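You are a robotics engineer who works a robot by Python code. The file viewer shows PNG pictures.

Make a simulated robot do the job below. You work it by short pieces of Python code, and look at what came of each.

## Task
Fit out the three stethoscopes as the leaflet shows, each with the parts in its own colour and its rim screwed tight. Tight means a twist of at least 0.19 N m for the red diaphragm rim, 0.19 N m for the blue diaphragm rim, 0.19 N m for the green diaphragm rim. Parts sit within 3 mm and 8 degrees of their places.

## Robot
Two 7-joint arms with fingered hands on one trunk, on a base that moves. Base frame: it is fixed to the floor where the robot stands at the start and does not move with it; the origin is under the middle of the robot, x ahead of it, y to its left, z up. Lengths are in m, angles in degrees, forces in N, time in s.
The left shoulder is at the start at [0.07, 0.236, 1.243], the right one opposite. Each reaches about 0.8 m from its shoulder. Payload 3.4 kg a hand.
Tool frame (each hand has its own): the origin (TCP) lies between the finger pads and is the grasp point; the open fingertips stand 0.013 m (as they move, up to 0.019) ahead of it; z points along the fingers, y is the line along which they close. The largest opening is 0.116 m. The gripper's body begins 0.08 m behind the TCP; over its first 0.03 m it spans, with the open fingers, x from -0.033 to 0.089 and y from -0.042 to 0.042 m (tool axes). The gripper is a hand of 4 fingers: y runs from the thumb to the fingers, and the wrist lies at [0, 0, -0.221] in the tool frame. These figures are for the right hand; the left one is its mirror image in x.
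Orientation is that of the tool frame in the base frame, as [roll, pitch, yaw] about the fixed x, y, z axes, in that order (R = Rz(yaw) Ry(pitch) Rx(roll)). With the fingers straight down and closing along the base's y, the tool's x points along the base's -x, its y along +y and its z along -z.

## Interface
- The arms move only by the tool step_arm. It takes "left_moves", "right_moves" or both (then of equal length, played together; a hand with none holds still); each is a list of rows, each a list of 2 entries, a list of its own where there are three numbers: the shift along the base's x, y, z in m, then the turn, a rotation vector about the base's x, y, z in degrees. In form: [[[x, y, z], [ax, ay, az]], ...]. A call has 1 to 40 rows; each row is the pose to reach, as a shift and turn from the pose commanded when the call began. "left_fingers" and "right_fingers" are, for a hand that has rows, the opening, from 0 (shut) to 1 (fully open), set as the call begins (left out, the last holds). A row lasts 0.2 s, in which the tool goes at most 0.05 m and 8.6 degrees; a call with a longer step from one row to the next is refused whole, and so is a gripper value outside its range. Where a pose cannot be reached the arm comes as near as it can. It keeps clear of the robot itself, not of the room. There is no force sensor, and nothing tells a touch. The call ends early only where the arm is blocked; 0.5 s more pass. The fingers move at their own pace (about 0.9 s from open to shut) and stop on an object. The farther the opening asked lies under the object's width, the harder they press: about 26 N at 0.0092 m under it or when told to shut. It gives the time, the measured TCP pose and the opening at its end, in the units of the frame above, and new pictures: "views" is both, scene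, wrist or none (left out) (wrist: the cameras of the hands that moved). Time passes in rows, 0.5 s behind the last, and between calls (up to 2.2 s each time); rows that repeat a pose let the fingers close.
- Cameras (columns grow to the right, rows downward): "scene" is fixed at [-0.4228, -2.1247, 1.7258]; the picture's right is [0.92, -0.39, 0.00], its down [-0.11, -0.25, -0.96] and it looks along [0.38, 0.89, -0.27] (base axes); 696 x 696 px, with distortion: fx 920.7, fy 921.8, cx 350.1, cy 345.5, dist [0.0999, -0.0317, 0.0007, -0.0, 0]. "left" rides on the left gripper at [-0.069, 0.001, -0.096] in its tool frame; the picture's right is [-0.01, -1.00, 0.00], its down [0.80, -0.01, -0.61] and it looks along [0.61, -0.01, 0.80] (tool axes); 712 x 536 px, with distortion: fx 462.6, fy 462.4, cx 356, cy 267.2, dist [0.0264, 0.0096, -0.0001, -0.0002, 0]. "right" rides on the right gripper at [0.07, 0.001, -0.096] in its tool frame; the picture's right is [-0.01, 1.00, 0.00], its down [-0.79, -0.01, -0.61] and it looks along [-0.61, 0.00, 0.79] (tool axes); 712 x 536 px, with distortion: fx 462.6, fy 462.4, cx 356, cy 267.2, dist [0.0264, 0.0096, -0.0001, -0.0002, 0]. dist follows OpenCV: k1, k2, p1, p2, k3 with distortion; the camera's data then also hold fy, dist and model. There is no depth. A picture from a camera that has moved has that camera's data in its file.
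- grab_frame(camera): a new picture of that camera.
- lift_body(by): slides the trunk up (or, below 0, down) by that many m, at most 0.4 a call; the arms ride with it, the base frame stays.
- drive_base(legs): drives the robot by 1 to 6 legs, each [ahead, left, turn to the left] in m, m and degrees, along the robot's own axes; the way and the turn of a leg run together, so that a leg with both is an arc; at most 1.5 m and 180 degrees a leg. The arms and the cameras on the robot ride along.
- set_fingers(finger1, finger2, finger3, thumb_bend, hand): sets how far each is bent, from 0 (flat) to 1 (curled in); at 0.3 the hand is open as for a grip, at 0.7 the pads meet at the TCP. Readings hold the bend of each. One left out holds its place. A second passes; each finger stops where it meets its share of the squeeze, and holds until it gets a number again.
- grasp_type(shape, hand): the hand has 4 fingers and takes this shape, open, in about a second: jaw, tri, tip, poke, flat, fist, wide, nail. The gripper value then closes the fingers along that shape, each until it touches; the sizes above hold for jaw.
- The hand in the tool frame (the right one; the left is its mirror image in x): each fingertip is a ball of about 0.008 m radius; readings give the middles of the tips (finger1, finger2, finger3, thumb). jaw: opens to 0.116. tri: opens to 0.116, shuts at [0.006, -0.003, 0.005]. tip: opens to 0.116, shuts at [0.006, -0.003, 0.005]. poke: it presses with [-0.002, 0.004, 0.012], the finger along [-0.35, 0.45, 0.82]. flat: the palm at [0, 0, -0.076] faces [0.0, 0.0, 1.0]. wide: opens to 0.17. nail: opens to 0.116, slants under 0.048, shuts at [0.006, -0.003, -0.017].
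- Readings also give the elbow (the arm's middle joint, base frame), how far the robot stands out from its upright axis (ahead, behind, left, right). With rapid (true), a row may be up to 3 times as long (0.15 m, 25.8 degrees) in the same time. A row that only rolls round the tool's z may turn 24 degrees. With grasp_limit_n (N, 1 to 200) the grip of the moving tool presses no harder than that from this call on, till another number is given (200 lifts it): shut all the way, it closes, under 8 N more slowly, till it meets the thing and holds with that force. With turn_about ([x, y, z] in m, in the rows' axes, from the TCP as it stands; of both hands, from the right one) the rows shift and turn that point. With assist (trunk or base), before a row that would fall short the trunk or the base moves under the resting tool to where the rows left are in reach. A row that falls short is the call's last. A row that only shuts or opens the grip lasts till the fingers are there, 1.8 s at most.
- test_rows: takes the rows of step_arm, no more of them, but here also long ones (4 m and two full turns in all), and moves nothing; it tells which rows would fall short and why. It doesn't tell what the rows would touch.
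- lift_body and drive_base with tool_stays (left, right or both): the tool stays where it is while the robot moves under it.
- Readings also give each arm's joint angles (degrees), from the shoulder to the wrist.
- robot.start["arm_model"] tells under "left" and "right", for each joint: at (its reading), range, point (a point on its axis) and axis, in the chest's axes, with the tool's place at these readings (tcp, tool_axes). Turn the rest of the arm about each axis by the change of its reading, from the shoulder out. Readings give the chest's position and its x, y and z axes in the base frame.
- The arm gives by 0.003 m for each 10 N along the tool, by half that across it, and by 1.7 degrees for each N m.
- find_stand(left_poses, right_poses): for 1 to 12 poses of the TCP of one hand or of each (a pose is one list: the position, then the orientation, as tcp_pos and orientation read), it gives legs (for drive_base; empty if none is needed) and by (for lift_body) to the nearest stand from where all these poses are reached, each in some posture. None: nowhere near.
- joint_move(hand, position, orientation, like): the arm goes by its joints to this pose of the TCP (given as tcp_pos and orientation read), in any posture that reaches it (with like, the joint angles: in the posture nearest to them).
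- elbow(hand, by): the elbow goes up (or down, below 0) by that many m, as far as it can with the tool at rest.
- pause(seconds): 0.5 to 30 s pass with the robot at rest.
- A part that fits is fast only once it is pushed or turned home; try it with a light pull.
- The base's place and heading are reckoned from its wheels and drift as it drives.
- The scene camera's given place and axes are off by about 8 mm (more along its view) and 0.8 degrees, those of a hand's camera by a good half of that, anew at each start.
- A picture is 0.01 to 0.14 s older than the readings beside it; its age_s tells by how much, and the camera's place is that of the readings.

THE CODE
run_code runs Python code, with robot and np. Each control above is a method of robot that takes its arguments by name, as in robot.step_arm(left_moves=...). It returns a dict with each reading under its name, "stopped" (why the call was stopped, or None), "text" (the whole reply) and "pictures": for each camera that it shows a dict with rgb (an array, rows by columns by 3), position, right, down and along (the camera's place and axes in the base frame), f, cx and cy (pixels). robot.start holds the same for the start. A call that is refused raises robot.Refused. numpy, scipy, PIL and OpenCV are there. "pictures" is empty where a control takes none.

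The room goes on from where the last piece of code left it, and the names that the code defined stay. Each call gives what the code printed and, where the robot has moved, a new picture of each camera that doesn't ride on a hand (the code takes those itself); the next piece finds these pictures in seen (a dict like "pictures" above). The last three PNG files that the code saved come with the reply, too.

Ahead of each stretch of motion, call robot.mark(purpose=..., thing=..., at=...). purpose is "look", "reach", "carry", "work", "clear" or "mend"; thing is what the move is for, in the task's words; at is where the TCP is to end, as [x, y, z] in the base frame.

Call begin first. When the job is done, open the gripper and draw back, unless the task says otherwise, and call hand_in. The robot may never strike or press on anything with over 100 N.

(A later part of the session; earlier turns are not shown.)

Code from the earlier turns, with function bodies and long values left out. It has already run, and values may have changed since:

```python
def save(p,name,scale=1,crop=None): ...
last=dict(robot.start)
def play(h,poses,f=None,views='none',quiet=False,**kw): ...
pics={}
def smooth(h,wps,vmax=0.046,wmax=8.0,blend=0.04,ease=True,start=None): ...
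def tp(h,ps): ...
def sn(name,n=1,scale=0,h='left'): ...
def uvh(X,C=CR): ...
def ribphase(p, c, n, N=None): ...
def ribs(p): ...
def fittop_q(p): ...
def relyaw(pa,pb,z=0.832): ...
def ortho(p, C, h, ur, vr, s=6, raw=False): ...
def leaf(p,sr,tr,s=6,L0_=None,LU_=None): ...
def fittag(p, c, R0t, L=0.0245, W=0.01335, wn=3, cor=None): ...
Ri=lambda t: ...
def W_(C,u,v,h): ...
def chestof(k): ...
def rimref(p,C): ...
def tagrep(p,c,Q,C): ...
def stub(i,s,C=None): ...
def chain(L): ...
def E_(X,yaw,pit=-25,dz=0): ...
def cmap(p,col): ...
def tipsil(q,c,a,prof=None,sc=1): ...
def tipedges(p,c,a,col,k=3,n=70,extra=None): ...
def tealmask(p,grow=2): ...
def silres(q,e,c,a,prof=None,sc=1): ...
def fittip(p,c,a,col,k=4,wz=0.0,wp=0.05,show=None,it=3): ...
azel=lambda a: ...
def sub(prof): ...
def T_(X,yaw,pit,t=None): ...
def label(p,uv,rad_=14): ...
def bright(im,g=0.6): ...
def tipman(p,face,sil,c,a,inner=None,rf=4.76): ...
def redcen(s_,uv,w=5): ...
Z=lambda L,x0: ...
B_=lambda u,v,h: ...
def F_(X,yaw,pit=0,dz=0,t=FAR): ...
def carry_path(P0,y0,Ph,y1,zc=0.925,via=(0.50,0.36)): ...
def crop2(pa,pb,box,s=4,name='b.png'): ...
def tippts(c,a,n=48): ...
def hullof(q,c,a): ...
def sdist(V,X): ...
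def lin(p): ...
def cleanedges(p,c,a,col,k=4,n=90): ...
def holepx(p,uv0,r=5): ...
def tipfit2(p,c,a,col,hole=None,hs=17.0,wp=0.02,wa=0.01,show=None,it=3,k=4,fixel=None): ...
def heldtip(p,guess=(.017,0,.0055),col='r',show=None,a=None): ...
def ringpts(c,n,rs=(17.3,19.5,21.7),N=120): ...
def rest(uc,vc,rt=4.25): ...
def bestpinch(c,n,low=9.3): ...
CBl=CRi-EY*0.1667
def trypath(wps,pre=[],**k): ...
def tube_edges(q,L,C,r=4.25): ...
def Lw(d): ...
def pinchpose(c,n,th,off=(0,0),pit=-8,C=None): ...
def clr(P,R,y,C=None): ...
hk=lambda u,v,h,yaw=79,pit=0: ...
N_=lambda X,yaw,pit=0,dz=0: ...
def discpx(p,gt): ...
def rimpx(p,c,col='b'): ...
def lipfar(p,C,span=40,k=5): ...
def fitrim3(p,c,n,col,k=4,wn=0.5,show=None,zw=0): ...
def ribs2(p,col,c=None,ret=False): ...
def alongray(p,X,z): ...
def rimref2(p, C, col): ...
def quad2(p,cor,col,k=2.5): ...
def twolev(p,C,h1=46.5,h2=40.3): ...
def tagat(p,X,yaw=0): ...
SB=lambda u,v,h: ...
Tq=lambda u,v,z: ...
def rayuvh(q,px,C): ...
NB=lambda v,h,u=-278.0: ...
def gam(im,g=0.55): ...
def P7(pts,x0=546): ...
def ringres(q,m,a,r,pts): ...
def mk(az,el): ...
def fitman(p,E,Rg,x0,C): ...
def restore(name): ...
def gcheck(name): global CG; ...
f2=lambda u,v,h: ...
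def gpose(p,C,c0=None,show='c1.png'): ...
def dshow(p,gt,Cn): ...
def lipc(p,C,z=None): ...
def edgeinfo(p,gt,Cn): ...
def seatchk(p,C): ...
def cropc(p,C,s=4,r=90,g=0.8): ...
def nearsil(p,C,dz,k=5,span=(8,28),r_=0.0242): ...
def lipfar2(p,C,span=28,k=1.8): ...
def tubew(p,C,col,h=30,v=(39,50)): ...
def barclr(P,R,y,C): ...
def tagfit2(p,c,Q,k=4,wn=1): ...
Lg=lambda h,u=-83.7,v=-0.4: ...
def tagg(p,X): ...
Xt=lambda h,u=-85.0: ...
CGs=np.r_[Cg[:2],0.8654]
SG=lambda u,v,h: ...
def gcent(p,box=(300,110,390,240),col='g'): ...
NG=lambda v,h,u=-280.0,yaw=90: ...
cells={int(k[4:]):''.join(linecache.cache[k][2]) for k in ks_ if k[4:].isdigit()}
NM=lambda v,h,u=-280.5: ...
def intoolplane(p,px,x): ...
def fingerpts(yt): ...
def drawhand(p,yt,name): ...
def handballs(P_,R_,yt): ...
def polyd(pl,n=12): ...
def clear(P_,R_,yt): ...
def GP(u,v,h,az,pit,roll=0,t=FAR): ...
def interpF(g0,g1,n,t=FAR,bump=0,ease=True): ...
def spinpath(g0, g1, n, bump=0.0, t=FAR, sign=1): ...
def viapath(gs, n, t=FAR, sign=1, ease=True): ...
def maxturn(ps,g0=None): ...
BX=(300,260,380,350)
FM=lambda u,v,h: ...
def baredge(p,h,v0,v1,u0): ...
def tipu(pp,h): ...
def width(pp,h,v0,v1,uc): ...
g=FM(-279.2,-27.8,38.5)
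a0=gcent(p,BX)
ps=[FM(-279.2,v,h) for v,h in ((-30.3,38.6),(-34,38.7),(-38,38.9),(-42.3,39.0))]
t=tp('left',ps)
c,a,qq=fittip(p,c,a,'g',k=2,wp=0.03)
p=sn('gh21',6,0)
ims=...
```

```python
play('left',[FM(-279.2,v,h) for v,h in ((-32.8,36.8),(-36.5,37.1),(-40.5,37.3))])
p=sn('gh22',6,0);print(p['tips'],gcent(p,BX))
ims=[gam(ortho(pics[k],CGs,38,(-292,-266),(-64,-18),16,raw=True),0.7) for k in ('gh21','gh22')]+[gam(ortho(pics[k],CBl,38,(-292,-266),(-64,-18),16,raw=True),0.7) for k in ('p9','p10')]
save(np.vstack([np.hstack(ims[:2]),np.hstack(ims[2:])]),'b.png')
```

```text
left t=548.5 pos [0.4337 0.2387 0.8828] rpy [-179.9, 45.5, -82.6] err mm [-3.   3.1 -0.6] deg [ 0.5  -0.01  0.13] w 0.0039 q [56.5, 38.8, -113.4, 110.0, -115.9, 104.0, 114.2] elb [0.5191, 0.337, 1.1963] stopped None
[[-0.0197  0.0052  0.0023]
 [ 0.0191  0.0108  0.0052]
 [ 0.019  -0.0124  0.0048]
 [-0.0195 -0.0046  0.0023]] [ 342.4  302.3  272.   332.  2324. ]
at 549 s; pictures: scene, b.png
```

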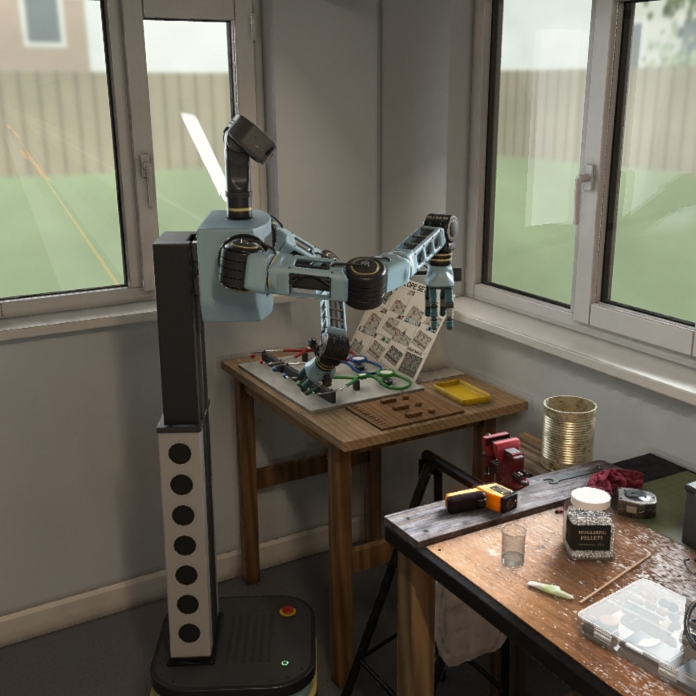

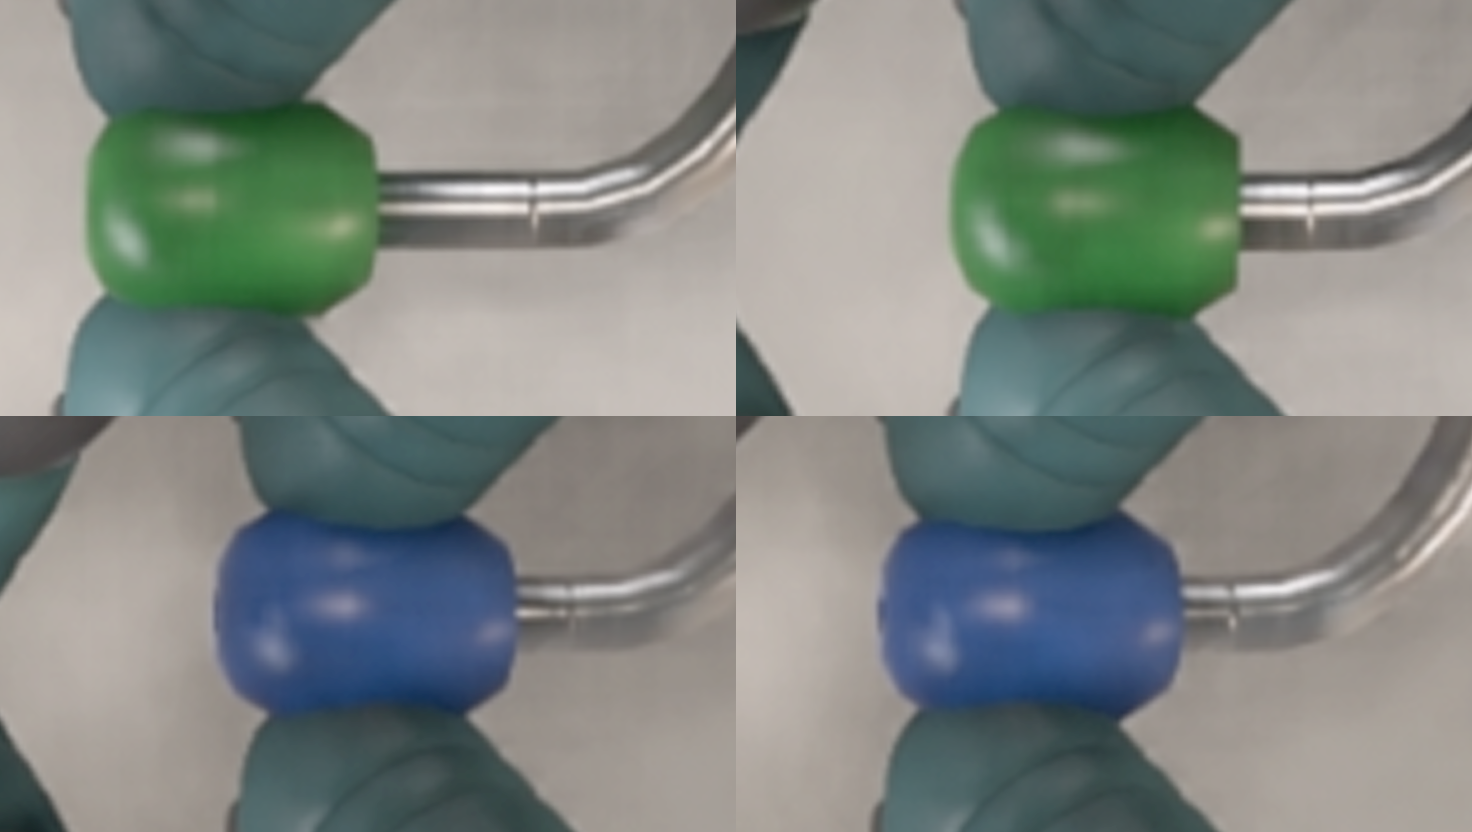

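```python
play('left',[FM(-279.2,-43.2,37.8)])
p=sn('gh23',6,0);print(p['tips'],gcent(p,BX))
ims=[gam(ortho(pics[k],CGs,38,(-292,-266),(-64,-18),16,raw=True),0.7) for k in ('gh22','gh23')]
save(np.hstack(ims),'b.png')
```

```text
left t=549.1 pos [0.4335 0.2381 0.8825] rpy [-179.8, 45.3, -82.7] err mm [-3.5  5.2 -1.4] deg [ 0.32 -0.1  -0.04] w 0.0038 q [56.5, 38.5, -113.2, 109.7, -115.7, 104.1, 114.2] elb [0.5179, 0.3319, 1.1959] stopped None
[[-0.0197  0.0052  0.0023]
 [ 0.0191  0.0108  0.0052]
 [ 0.019  -0.0124  0.0048]
 [-0.0195 -0.0046  0.0023]] [ 341.7  301.   271.   331.  2302. ]
at 549 s; pictures: scene, b.png
```

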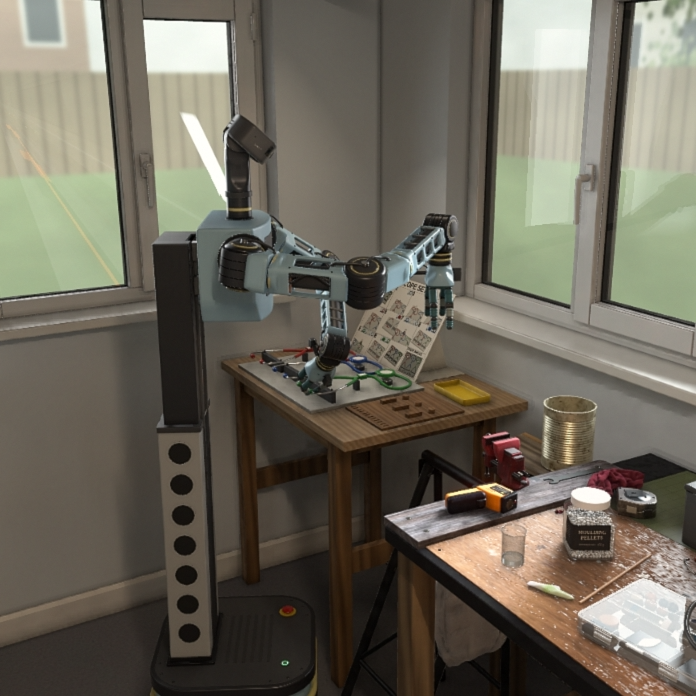

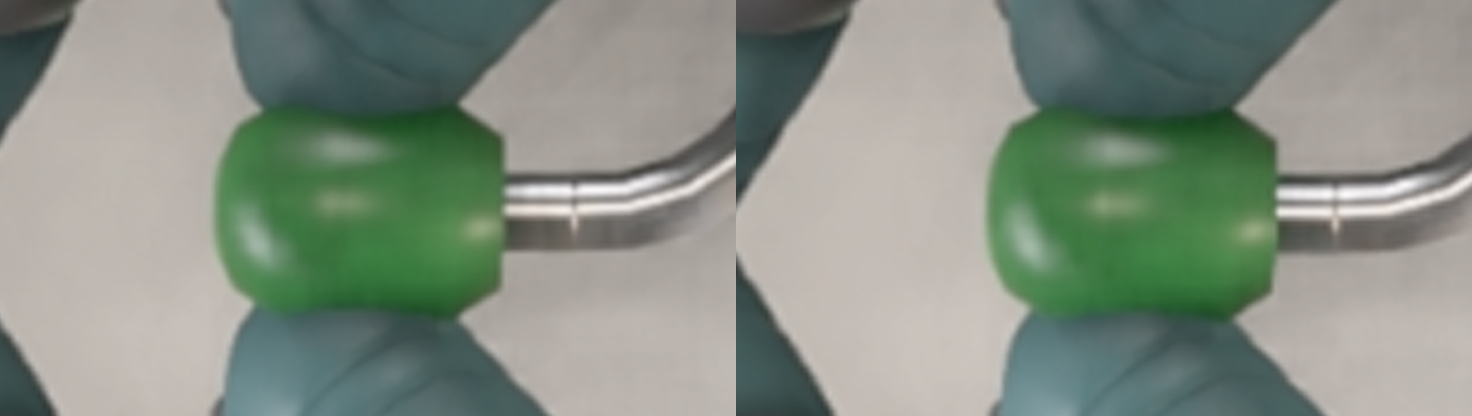

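```python
play('left',[FM(-279.2,-39,36.8),FM(-279.2,-34.8,36.0)])
p=sn('gh24',6,0);print(p['tips'],gcent(p,BX))
ims=[gam(ortho(pics[k],CGs,38,(-292,-266),(-64,-18),16,raw=True),0.7) for k in ('gh23','gh24')]
save(np.hstack(ims),'b.png')
```

```text
left t=549.9 pos [0.4328 0.2424 0.8827] rpy [-179.8, 45.1, -82.6] err mm [-3.2  1.1  0.6] deg [ 0.12 -0.13  0.06] w 0.0038 q [56.4, 39.5, -113.5, 110.6, -116.5, 103.6, 114.2] elb [0.5177, 0.3376, 1.198] stopped None
[[-0.0197  0.0052  0.0023]
 [ 0.0191  0.0108  0.0052]
 [ 0.0194 -0.0118  0.0047]
 [-0.0195 -0.0046  0.0023]] [ 341.4  307.8  277.   337.  2361. ]
at 550 s; pictures: scene, b.png
```

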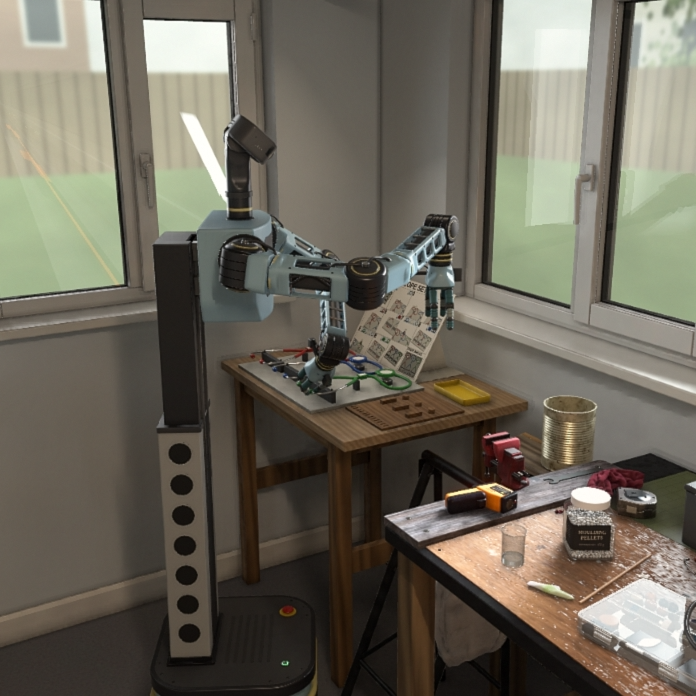

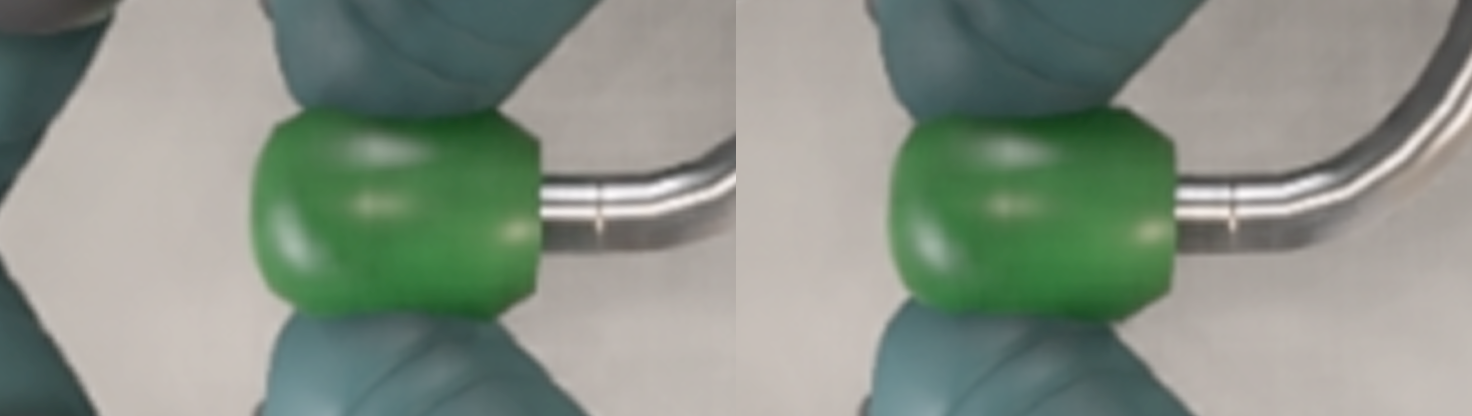

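```python
play('left',[FM(-279.2,-31.2,35.6)])
p=sn('gh25',6,0);print(p['tips'],gcent(p,BX))
ims=[gam(ortho(pics[k],CGs,38,(-292,-266),(-62,-16),16,raw=True),0.7) for k in ('gh24','gh25')]
save(np.hstack(ims),'b.png')
```

```text
left t=550.4 pos [0.433  0.2433 0.8814] rpy [-179.6, 44.9, -82.6] err mm [-2.5 -1.6 -0.3] deg [-0.06 -0.29 -0.08] w 0.0038 q [56.5, 40.1, -113.7, 111.2, -116.9, 103.3, 114.3] elb [0.5158, 0.3377, 1.1964] stopped None
[[-0.0197  0.0052  0.0023]
 [ 0.0186  0.011   0.0038]
 [ 0.0194 -0.0118  0.0047]
 [-0.0195 -0.0046  0.0023]] [ 341.9  311.2  280.   341.  2384. ]
at 550 s; pictures: scene, b.png
```

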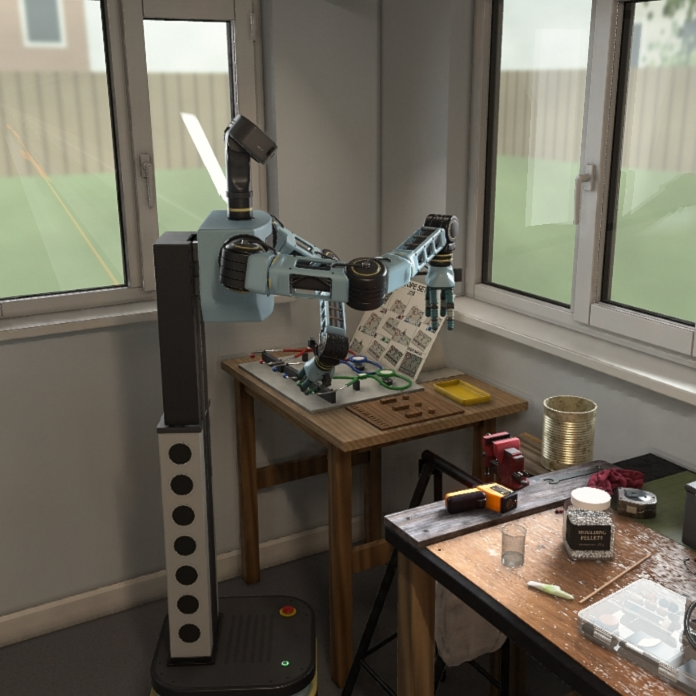

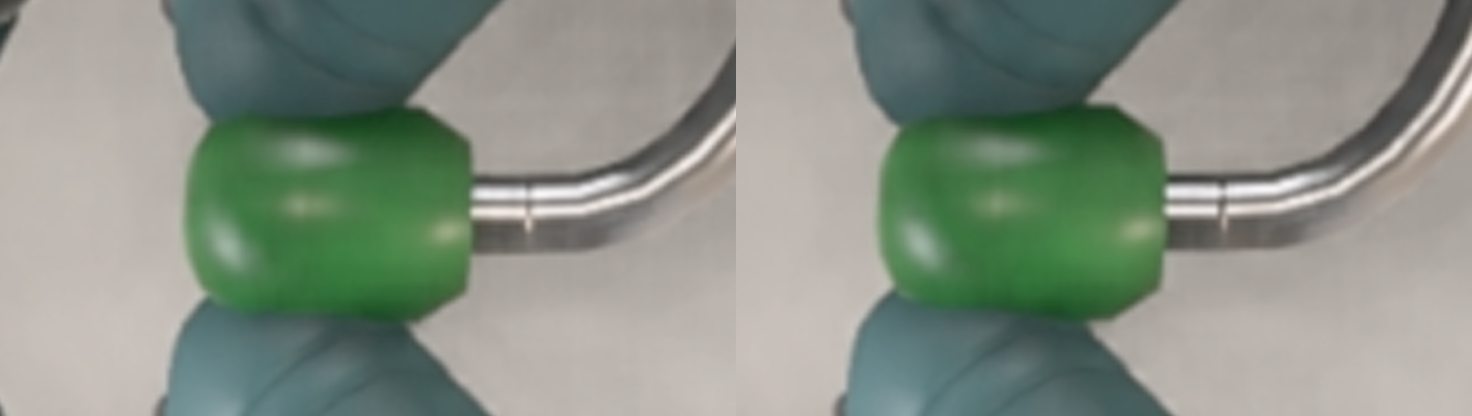

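```python
g0=FM(-279.2,-34.3,36.5)
rel=[g0,g0,FM(-279.2,-33,45),FM(-278,-30,65)]
for cand in [(-180,110,260,45),(-190,120,240,42),(-200,120,240,38),(-170,130,230,38),(-170,140,250,35)]:
    ge=GP(cand[0],cand[1],cand[2],270,cand[3],0)
    ps=smooth('left',[GP(-265,-10,110,270,43,0),ge],start=rel[-1],blend=0.04)
    t=tp('left',rel+ps);print(cand,len(ps),ge[0].round(3),t[:120])
    if t.startswith('every'): break
if t.startswith('every'):
    robot.mark(purpose='clear',thing='green stethoscope',at=ge[0].round(4).tolist())
    play('left',rel+ps[:1],f=0.2,grasp_limit_n=200,quiet=True)
    p=sn('gh26',3,0)
    play('left',ps[1:],f=1.0)
    p=sn('fin1',6,2)
    save(ortho(pics['gh26'],CGs,38,(-300,-258),(-75,75),8),'a.png')
```

```text
(-180, 110, 260, 45) 7 [0.516 0.397 1.106] left hand would fall short: row 10, 11 (row 10: joint 3, 6 at its end (1 is at the shoulder); short by 0.024 m and 0.0 d
(-190, 120, 240, 42) 7 [0.505 0.407 1.086] left hand would fall short: row 10, 11 (row 10: joint 4, 6 at its end (1 is at the shoulder); short by 0.022 m and 0.0 d
(-200, 120, 240, 38) 7 [0.495 0.407 1.085] left hand would fall short: row 10, 11 (row 10: joint 4, 6 at its end (1 is at the shoulder); short by 0.021 m and 1.0 d
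(-170, 130, 230, 38) 7 [0.523 0.42  1.075] every row is in reach
left t=554.5 pos [0.5188 0.4223 1.0734] rpy [179.9, 38.1, -82.8] err mm [-4.6  1.9 -1.3] deg [0.09 0.09 0.06] w 0.1153 q [85.8, 101.6, -106.0, 138.8, -119.9, 111.4, 65.9] elb [0.362, 0.5259, 1.3296] stopped None
at 554 s; pictures: scene, fin1.png, a.png
```

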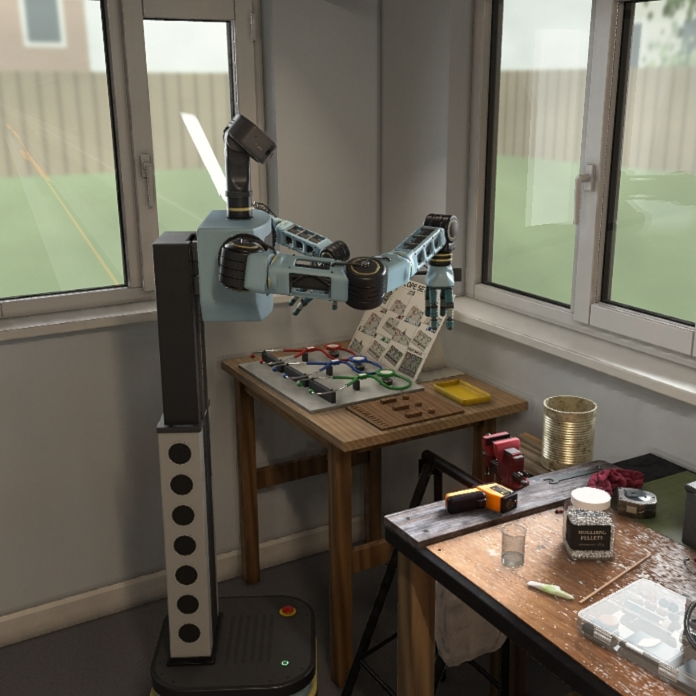

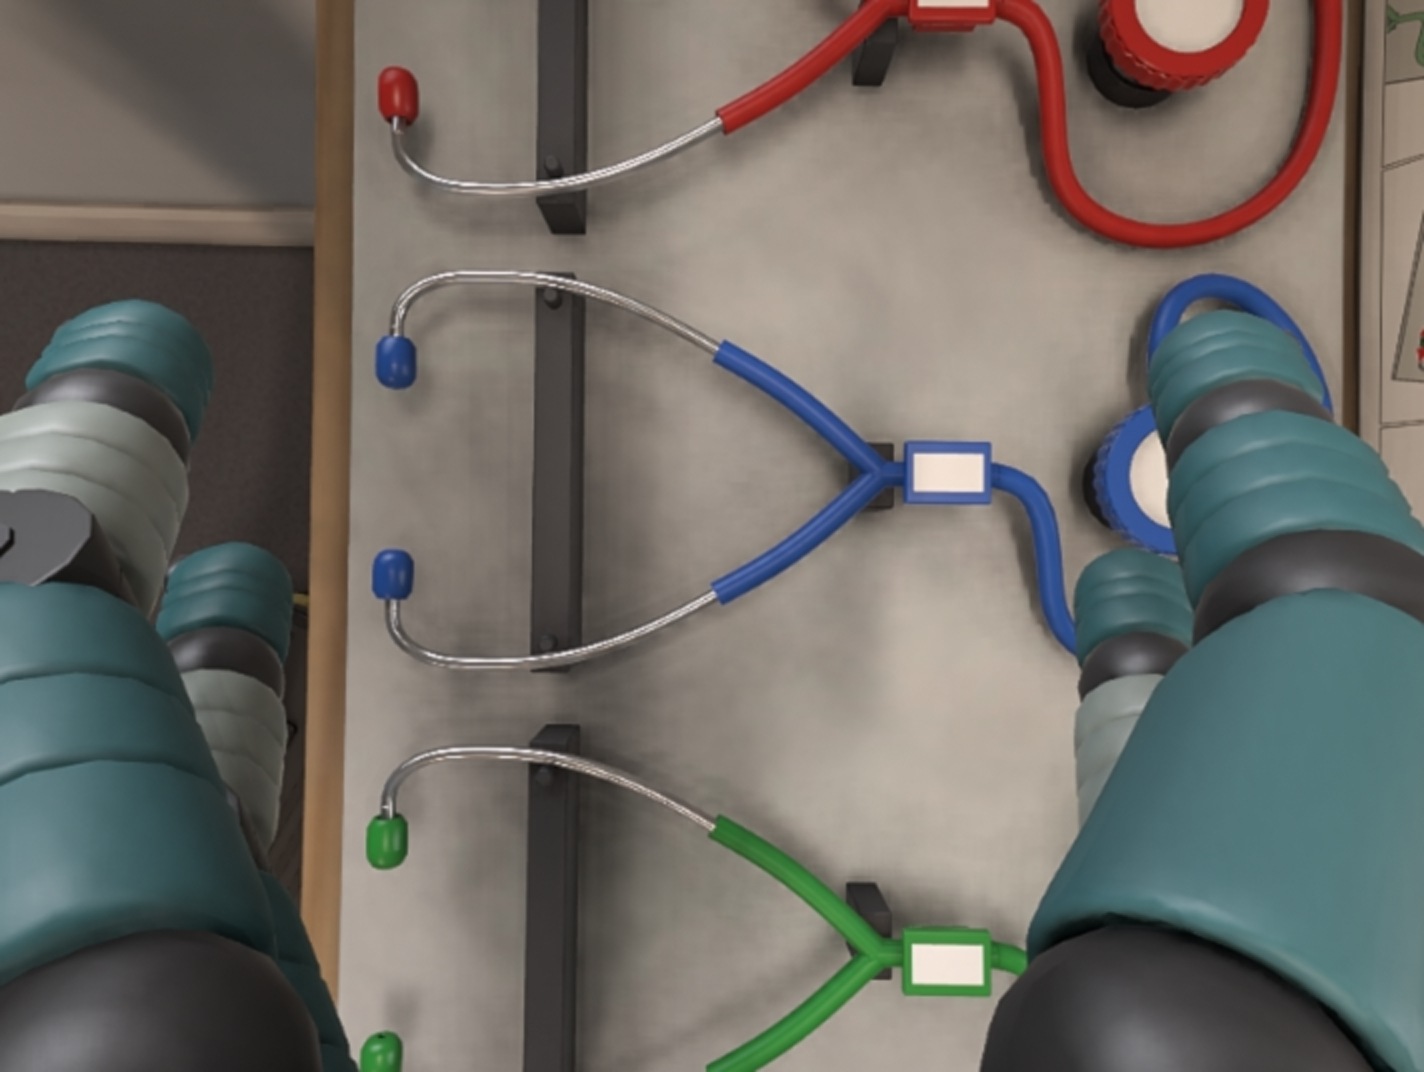

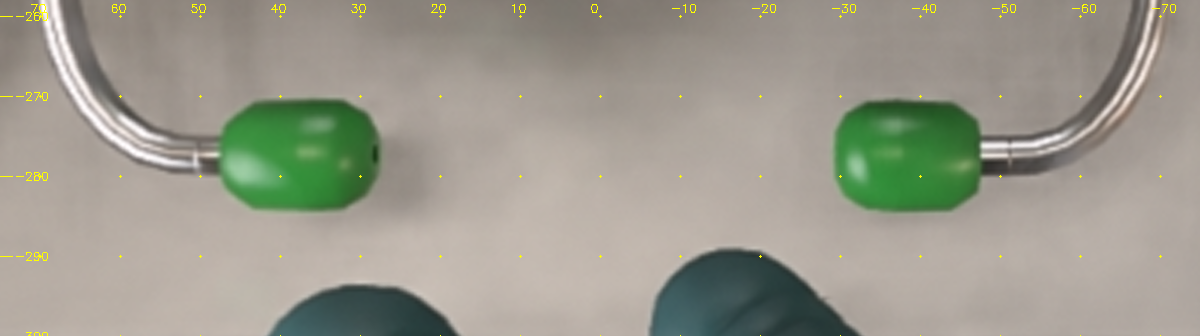

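```python
r=robot.grab_frame(camera='right');pr=r['pictures']['right']
acc=np.mean([robot.grab_frame(camera='scene')['pictures']['scene']['rgb'].astype(float) for _ in range(5)],axis=0).astype(np.uint8)
save(gam(acc,0.75),'a.png',4.5,(220,265,520,440))
save(pr['rgb'],'b.png',1.5)
import os,glob
print(sorted(glob.glob('*.png'),key=os.path.getmtime)[:40])
print(list(pics.keys())[:30])
print([ (k,cells[k][:160]) for k in sorted(cells) if 'leaf' in cells[k].lower()][:12])
print({k:last[k] for k in last if 'right' in k and ('open' in k or 'tcp' in k)})
```

```text
['r.png', 's.png', 'a1.png', 'a2.png', 'a3.png', 'a4.png', 'b0.png', 'b1.png', 'r1.png', 'f1.png', 'f7.png', 'g0.png', 's0.png', 'g0o.png', 'g1.png', 'g1o.png', 'g2.png', 'g3.png', 'g3z.png', 'g3o.png', 's1.png', 'g4.png', 'g4o.png', 'g5o.png', 'g6.png', 'g6o.png', 'g7.png', 'g7z.png', 'g7o.png', 'g8.png', 'g8z.png', 'g8o.png', 'g9.png', 'g9o.png', 'h1z.png', 'h2.png', 'h6z.png', 'cmp.png', 'h4z.png', 'th.png']
['a1', 'a2', 'a3', 'a4', 'b0', 'b1', 'b2', 'b3', 'b4', 'b5', 'b6', 'b7', 'b8', 'b9', 'b10', 'r1', 'm1', 'n1', 'n2', 'n3', 'n4', 'n5', 'n6', 'n7', 'n8', 'n9', 'n10', 'n11', 'n12', 'n13']
[(2, "\nfrom scipy.spatial.transform import Rotation as Rot\ndef K(p): return np.array([[p['f'],0,p['cx']],[0,p.get('fy',p['f']),p['cy']],[0,0,1.]])\ndef Rc(p): return n"), (3, "\nfor n,a in [('tc1',(500,738)),('tc2',(5,425)),('tc3',(1232,567)),('mat1',(363,608)),('mat2',(75,420)),('mat3',(970,455)),('leaf',(780,483)),('leaf2',(560,380))"), (7, "\nRlook=Rz(0)@Ry(-92)@RD; plook=(0.66,0.52,1.14)\nt=tq('left',[(plook,Rlook)]); print(t)\nif t.startswith('every'):\n    ps=path('left',[(plook,Rlook)])\n    robot.m"), (8, '\nfor yaw,pit,plook in [(-3,-91,(0.67,0.53,1.14)),(-3,-90,(0.67,0.53,1.15)),(-5,-90,(0.66,0.55,1.14)),(-5,-90,(0.62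,0.55,1.14))]:\n    Rlook=Rz(yaw)@Ry(pit)@RD\n  '), (10, "\nimport time,datetime\nprint(datetime.datetime.utcnow())\na1=pics['a1']; a2=pics['a2']\n# leaflet corner + tube for scale\nprint('leaf cell corner',tri([(a1,(374/1."), (141, 'LE=np.radians(30);LU=EX*np.sin(LE)+EZ*np.cos(LE);L0=np.r_[CRi[:2],0.829]+EX*0.0975\ndef leaf(p,sr,tr,s=6,L0_=None,LU_=None):\n    L0_=L0 if L0_ is None else L0_;L'), (142, "out=[]\nfor k in('a1','a3','a2'):\n    im=leaf(pics[k],(240,345),(-5,80),8);g=im.astype(float).mean(2);out.append(im)\n    lab,nl=__import__('scipy.ndimage',fromli"), (197, "import inspect\nfor n in ['play','smooth','tp','F_','E_','T_','B_','stub','sn','avg','fittip','ortho','tipman','tipsil','clear','status','upd','W_','uvh','Ry_','"), (222, "for n in ['Ry_','F_','E_','T_','seatpose','carry_tilted','clear','fit3','held','disc','heldd','refit','chestarc','discfar','hole','fitdisctop','leaf','smooth','"), (223, "for n in ['Ry_','F_','E_','T_','seatpose','fingerpts','tcpfor','rollrows','rewind','chain']:\n    try: print(inspect.getsource(globals()[n]))\n    except Exceptio"), (270, "save(leaf(pics['a2'],(-70,380),(-10,330),2.6),'a.png')\nfor i in range(143,166):\n    if i in src: print('###',i,src[i][:700])")]
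{'right_tcp_pos': [0.6179, -0.1914, 1.1644]}
at 554 s; pictures: a.png, b.png
```

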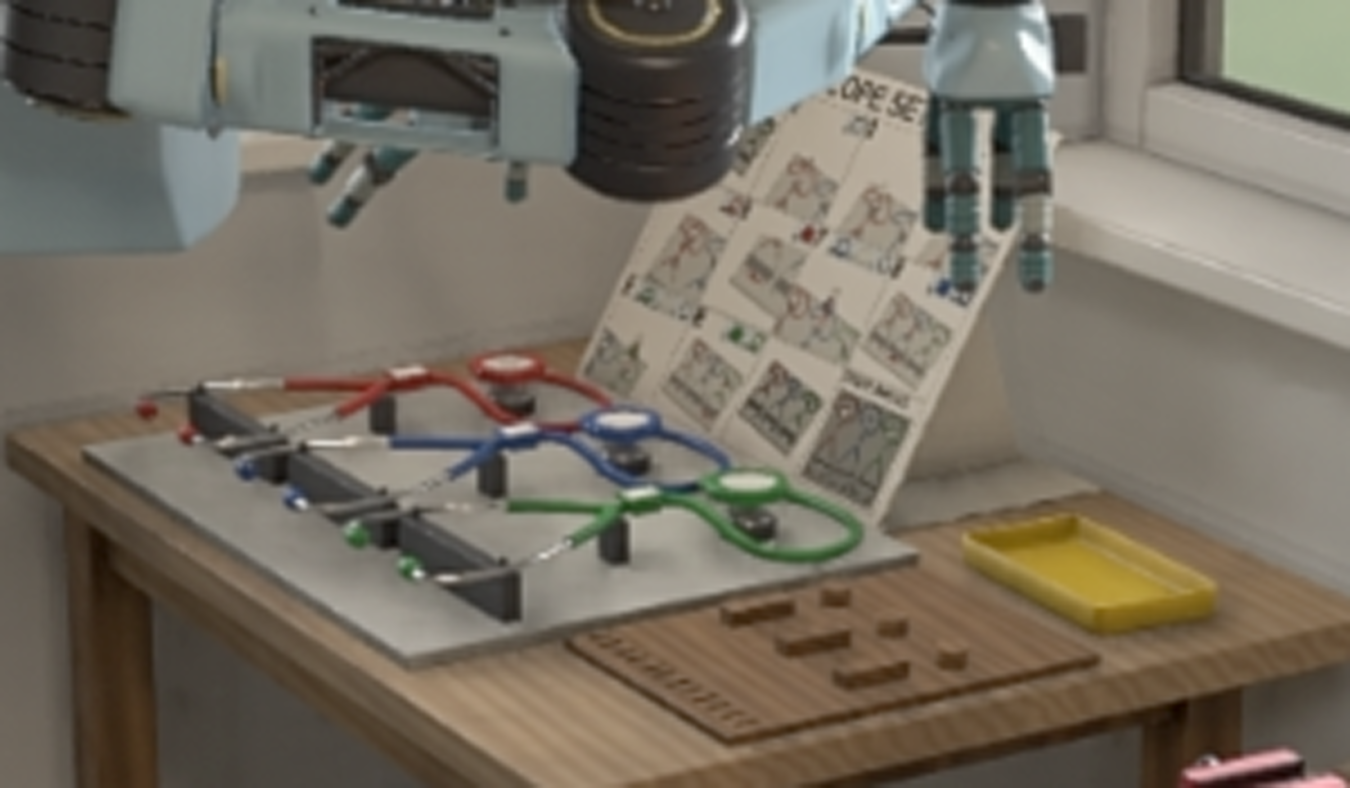

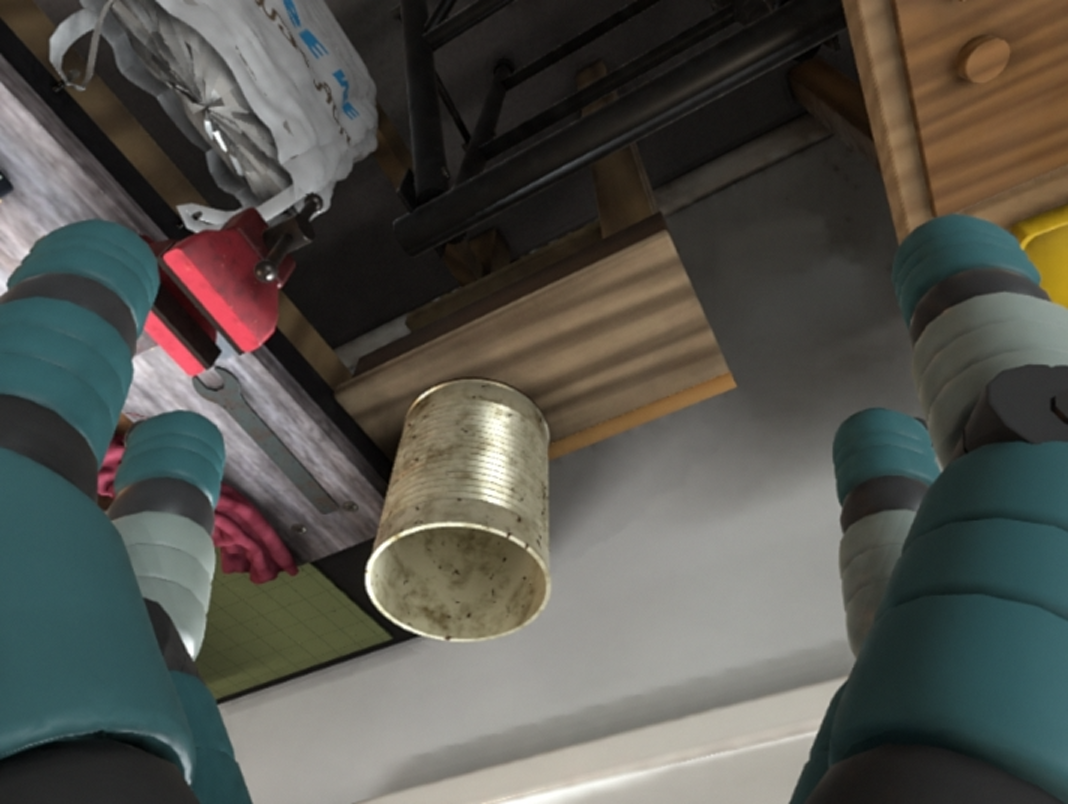

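```python
save(leaf(pics['a2'],(-70,380),(-10,330),3.0),'a.png')
print([k for k in sorted(cells) if 'red' in cells[k] and ('tight' in cells[k].lower() or 'N m' in cells[k])][:20])
```

```text
[]
at 554 s; pictures: a.png
```

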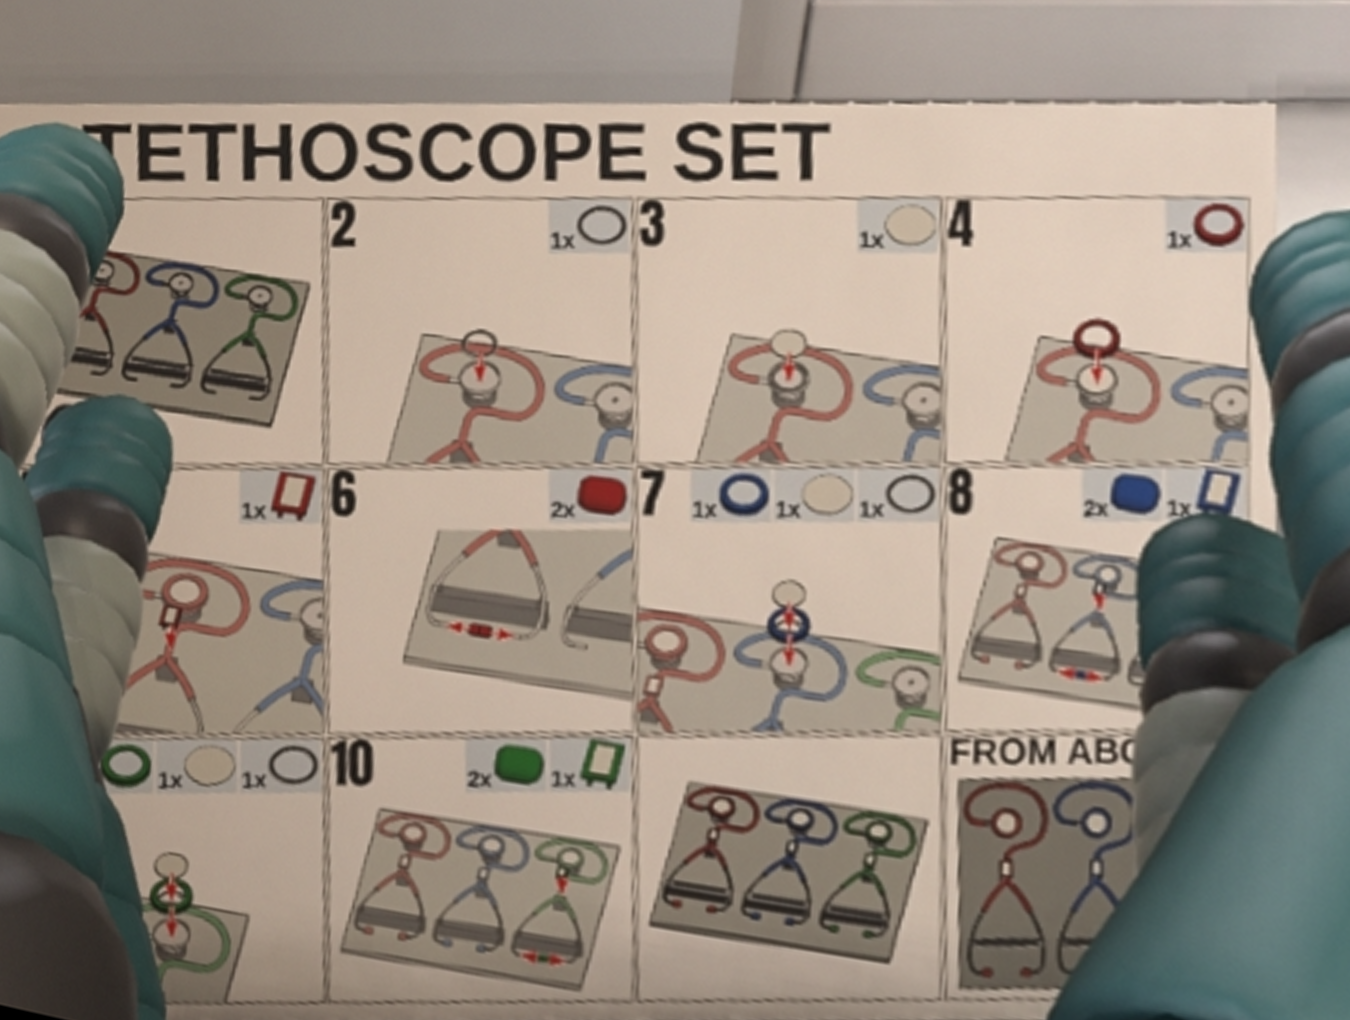

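Request:
hand_in()

```text
Handed in.
```

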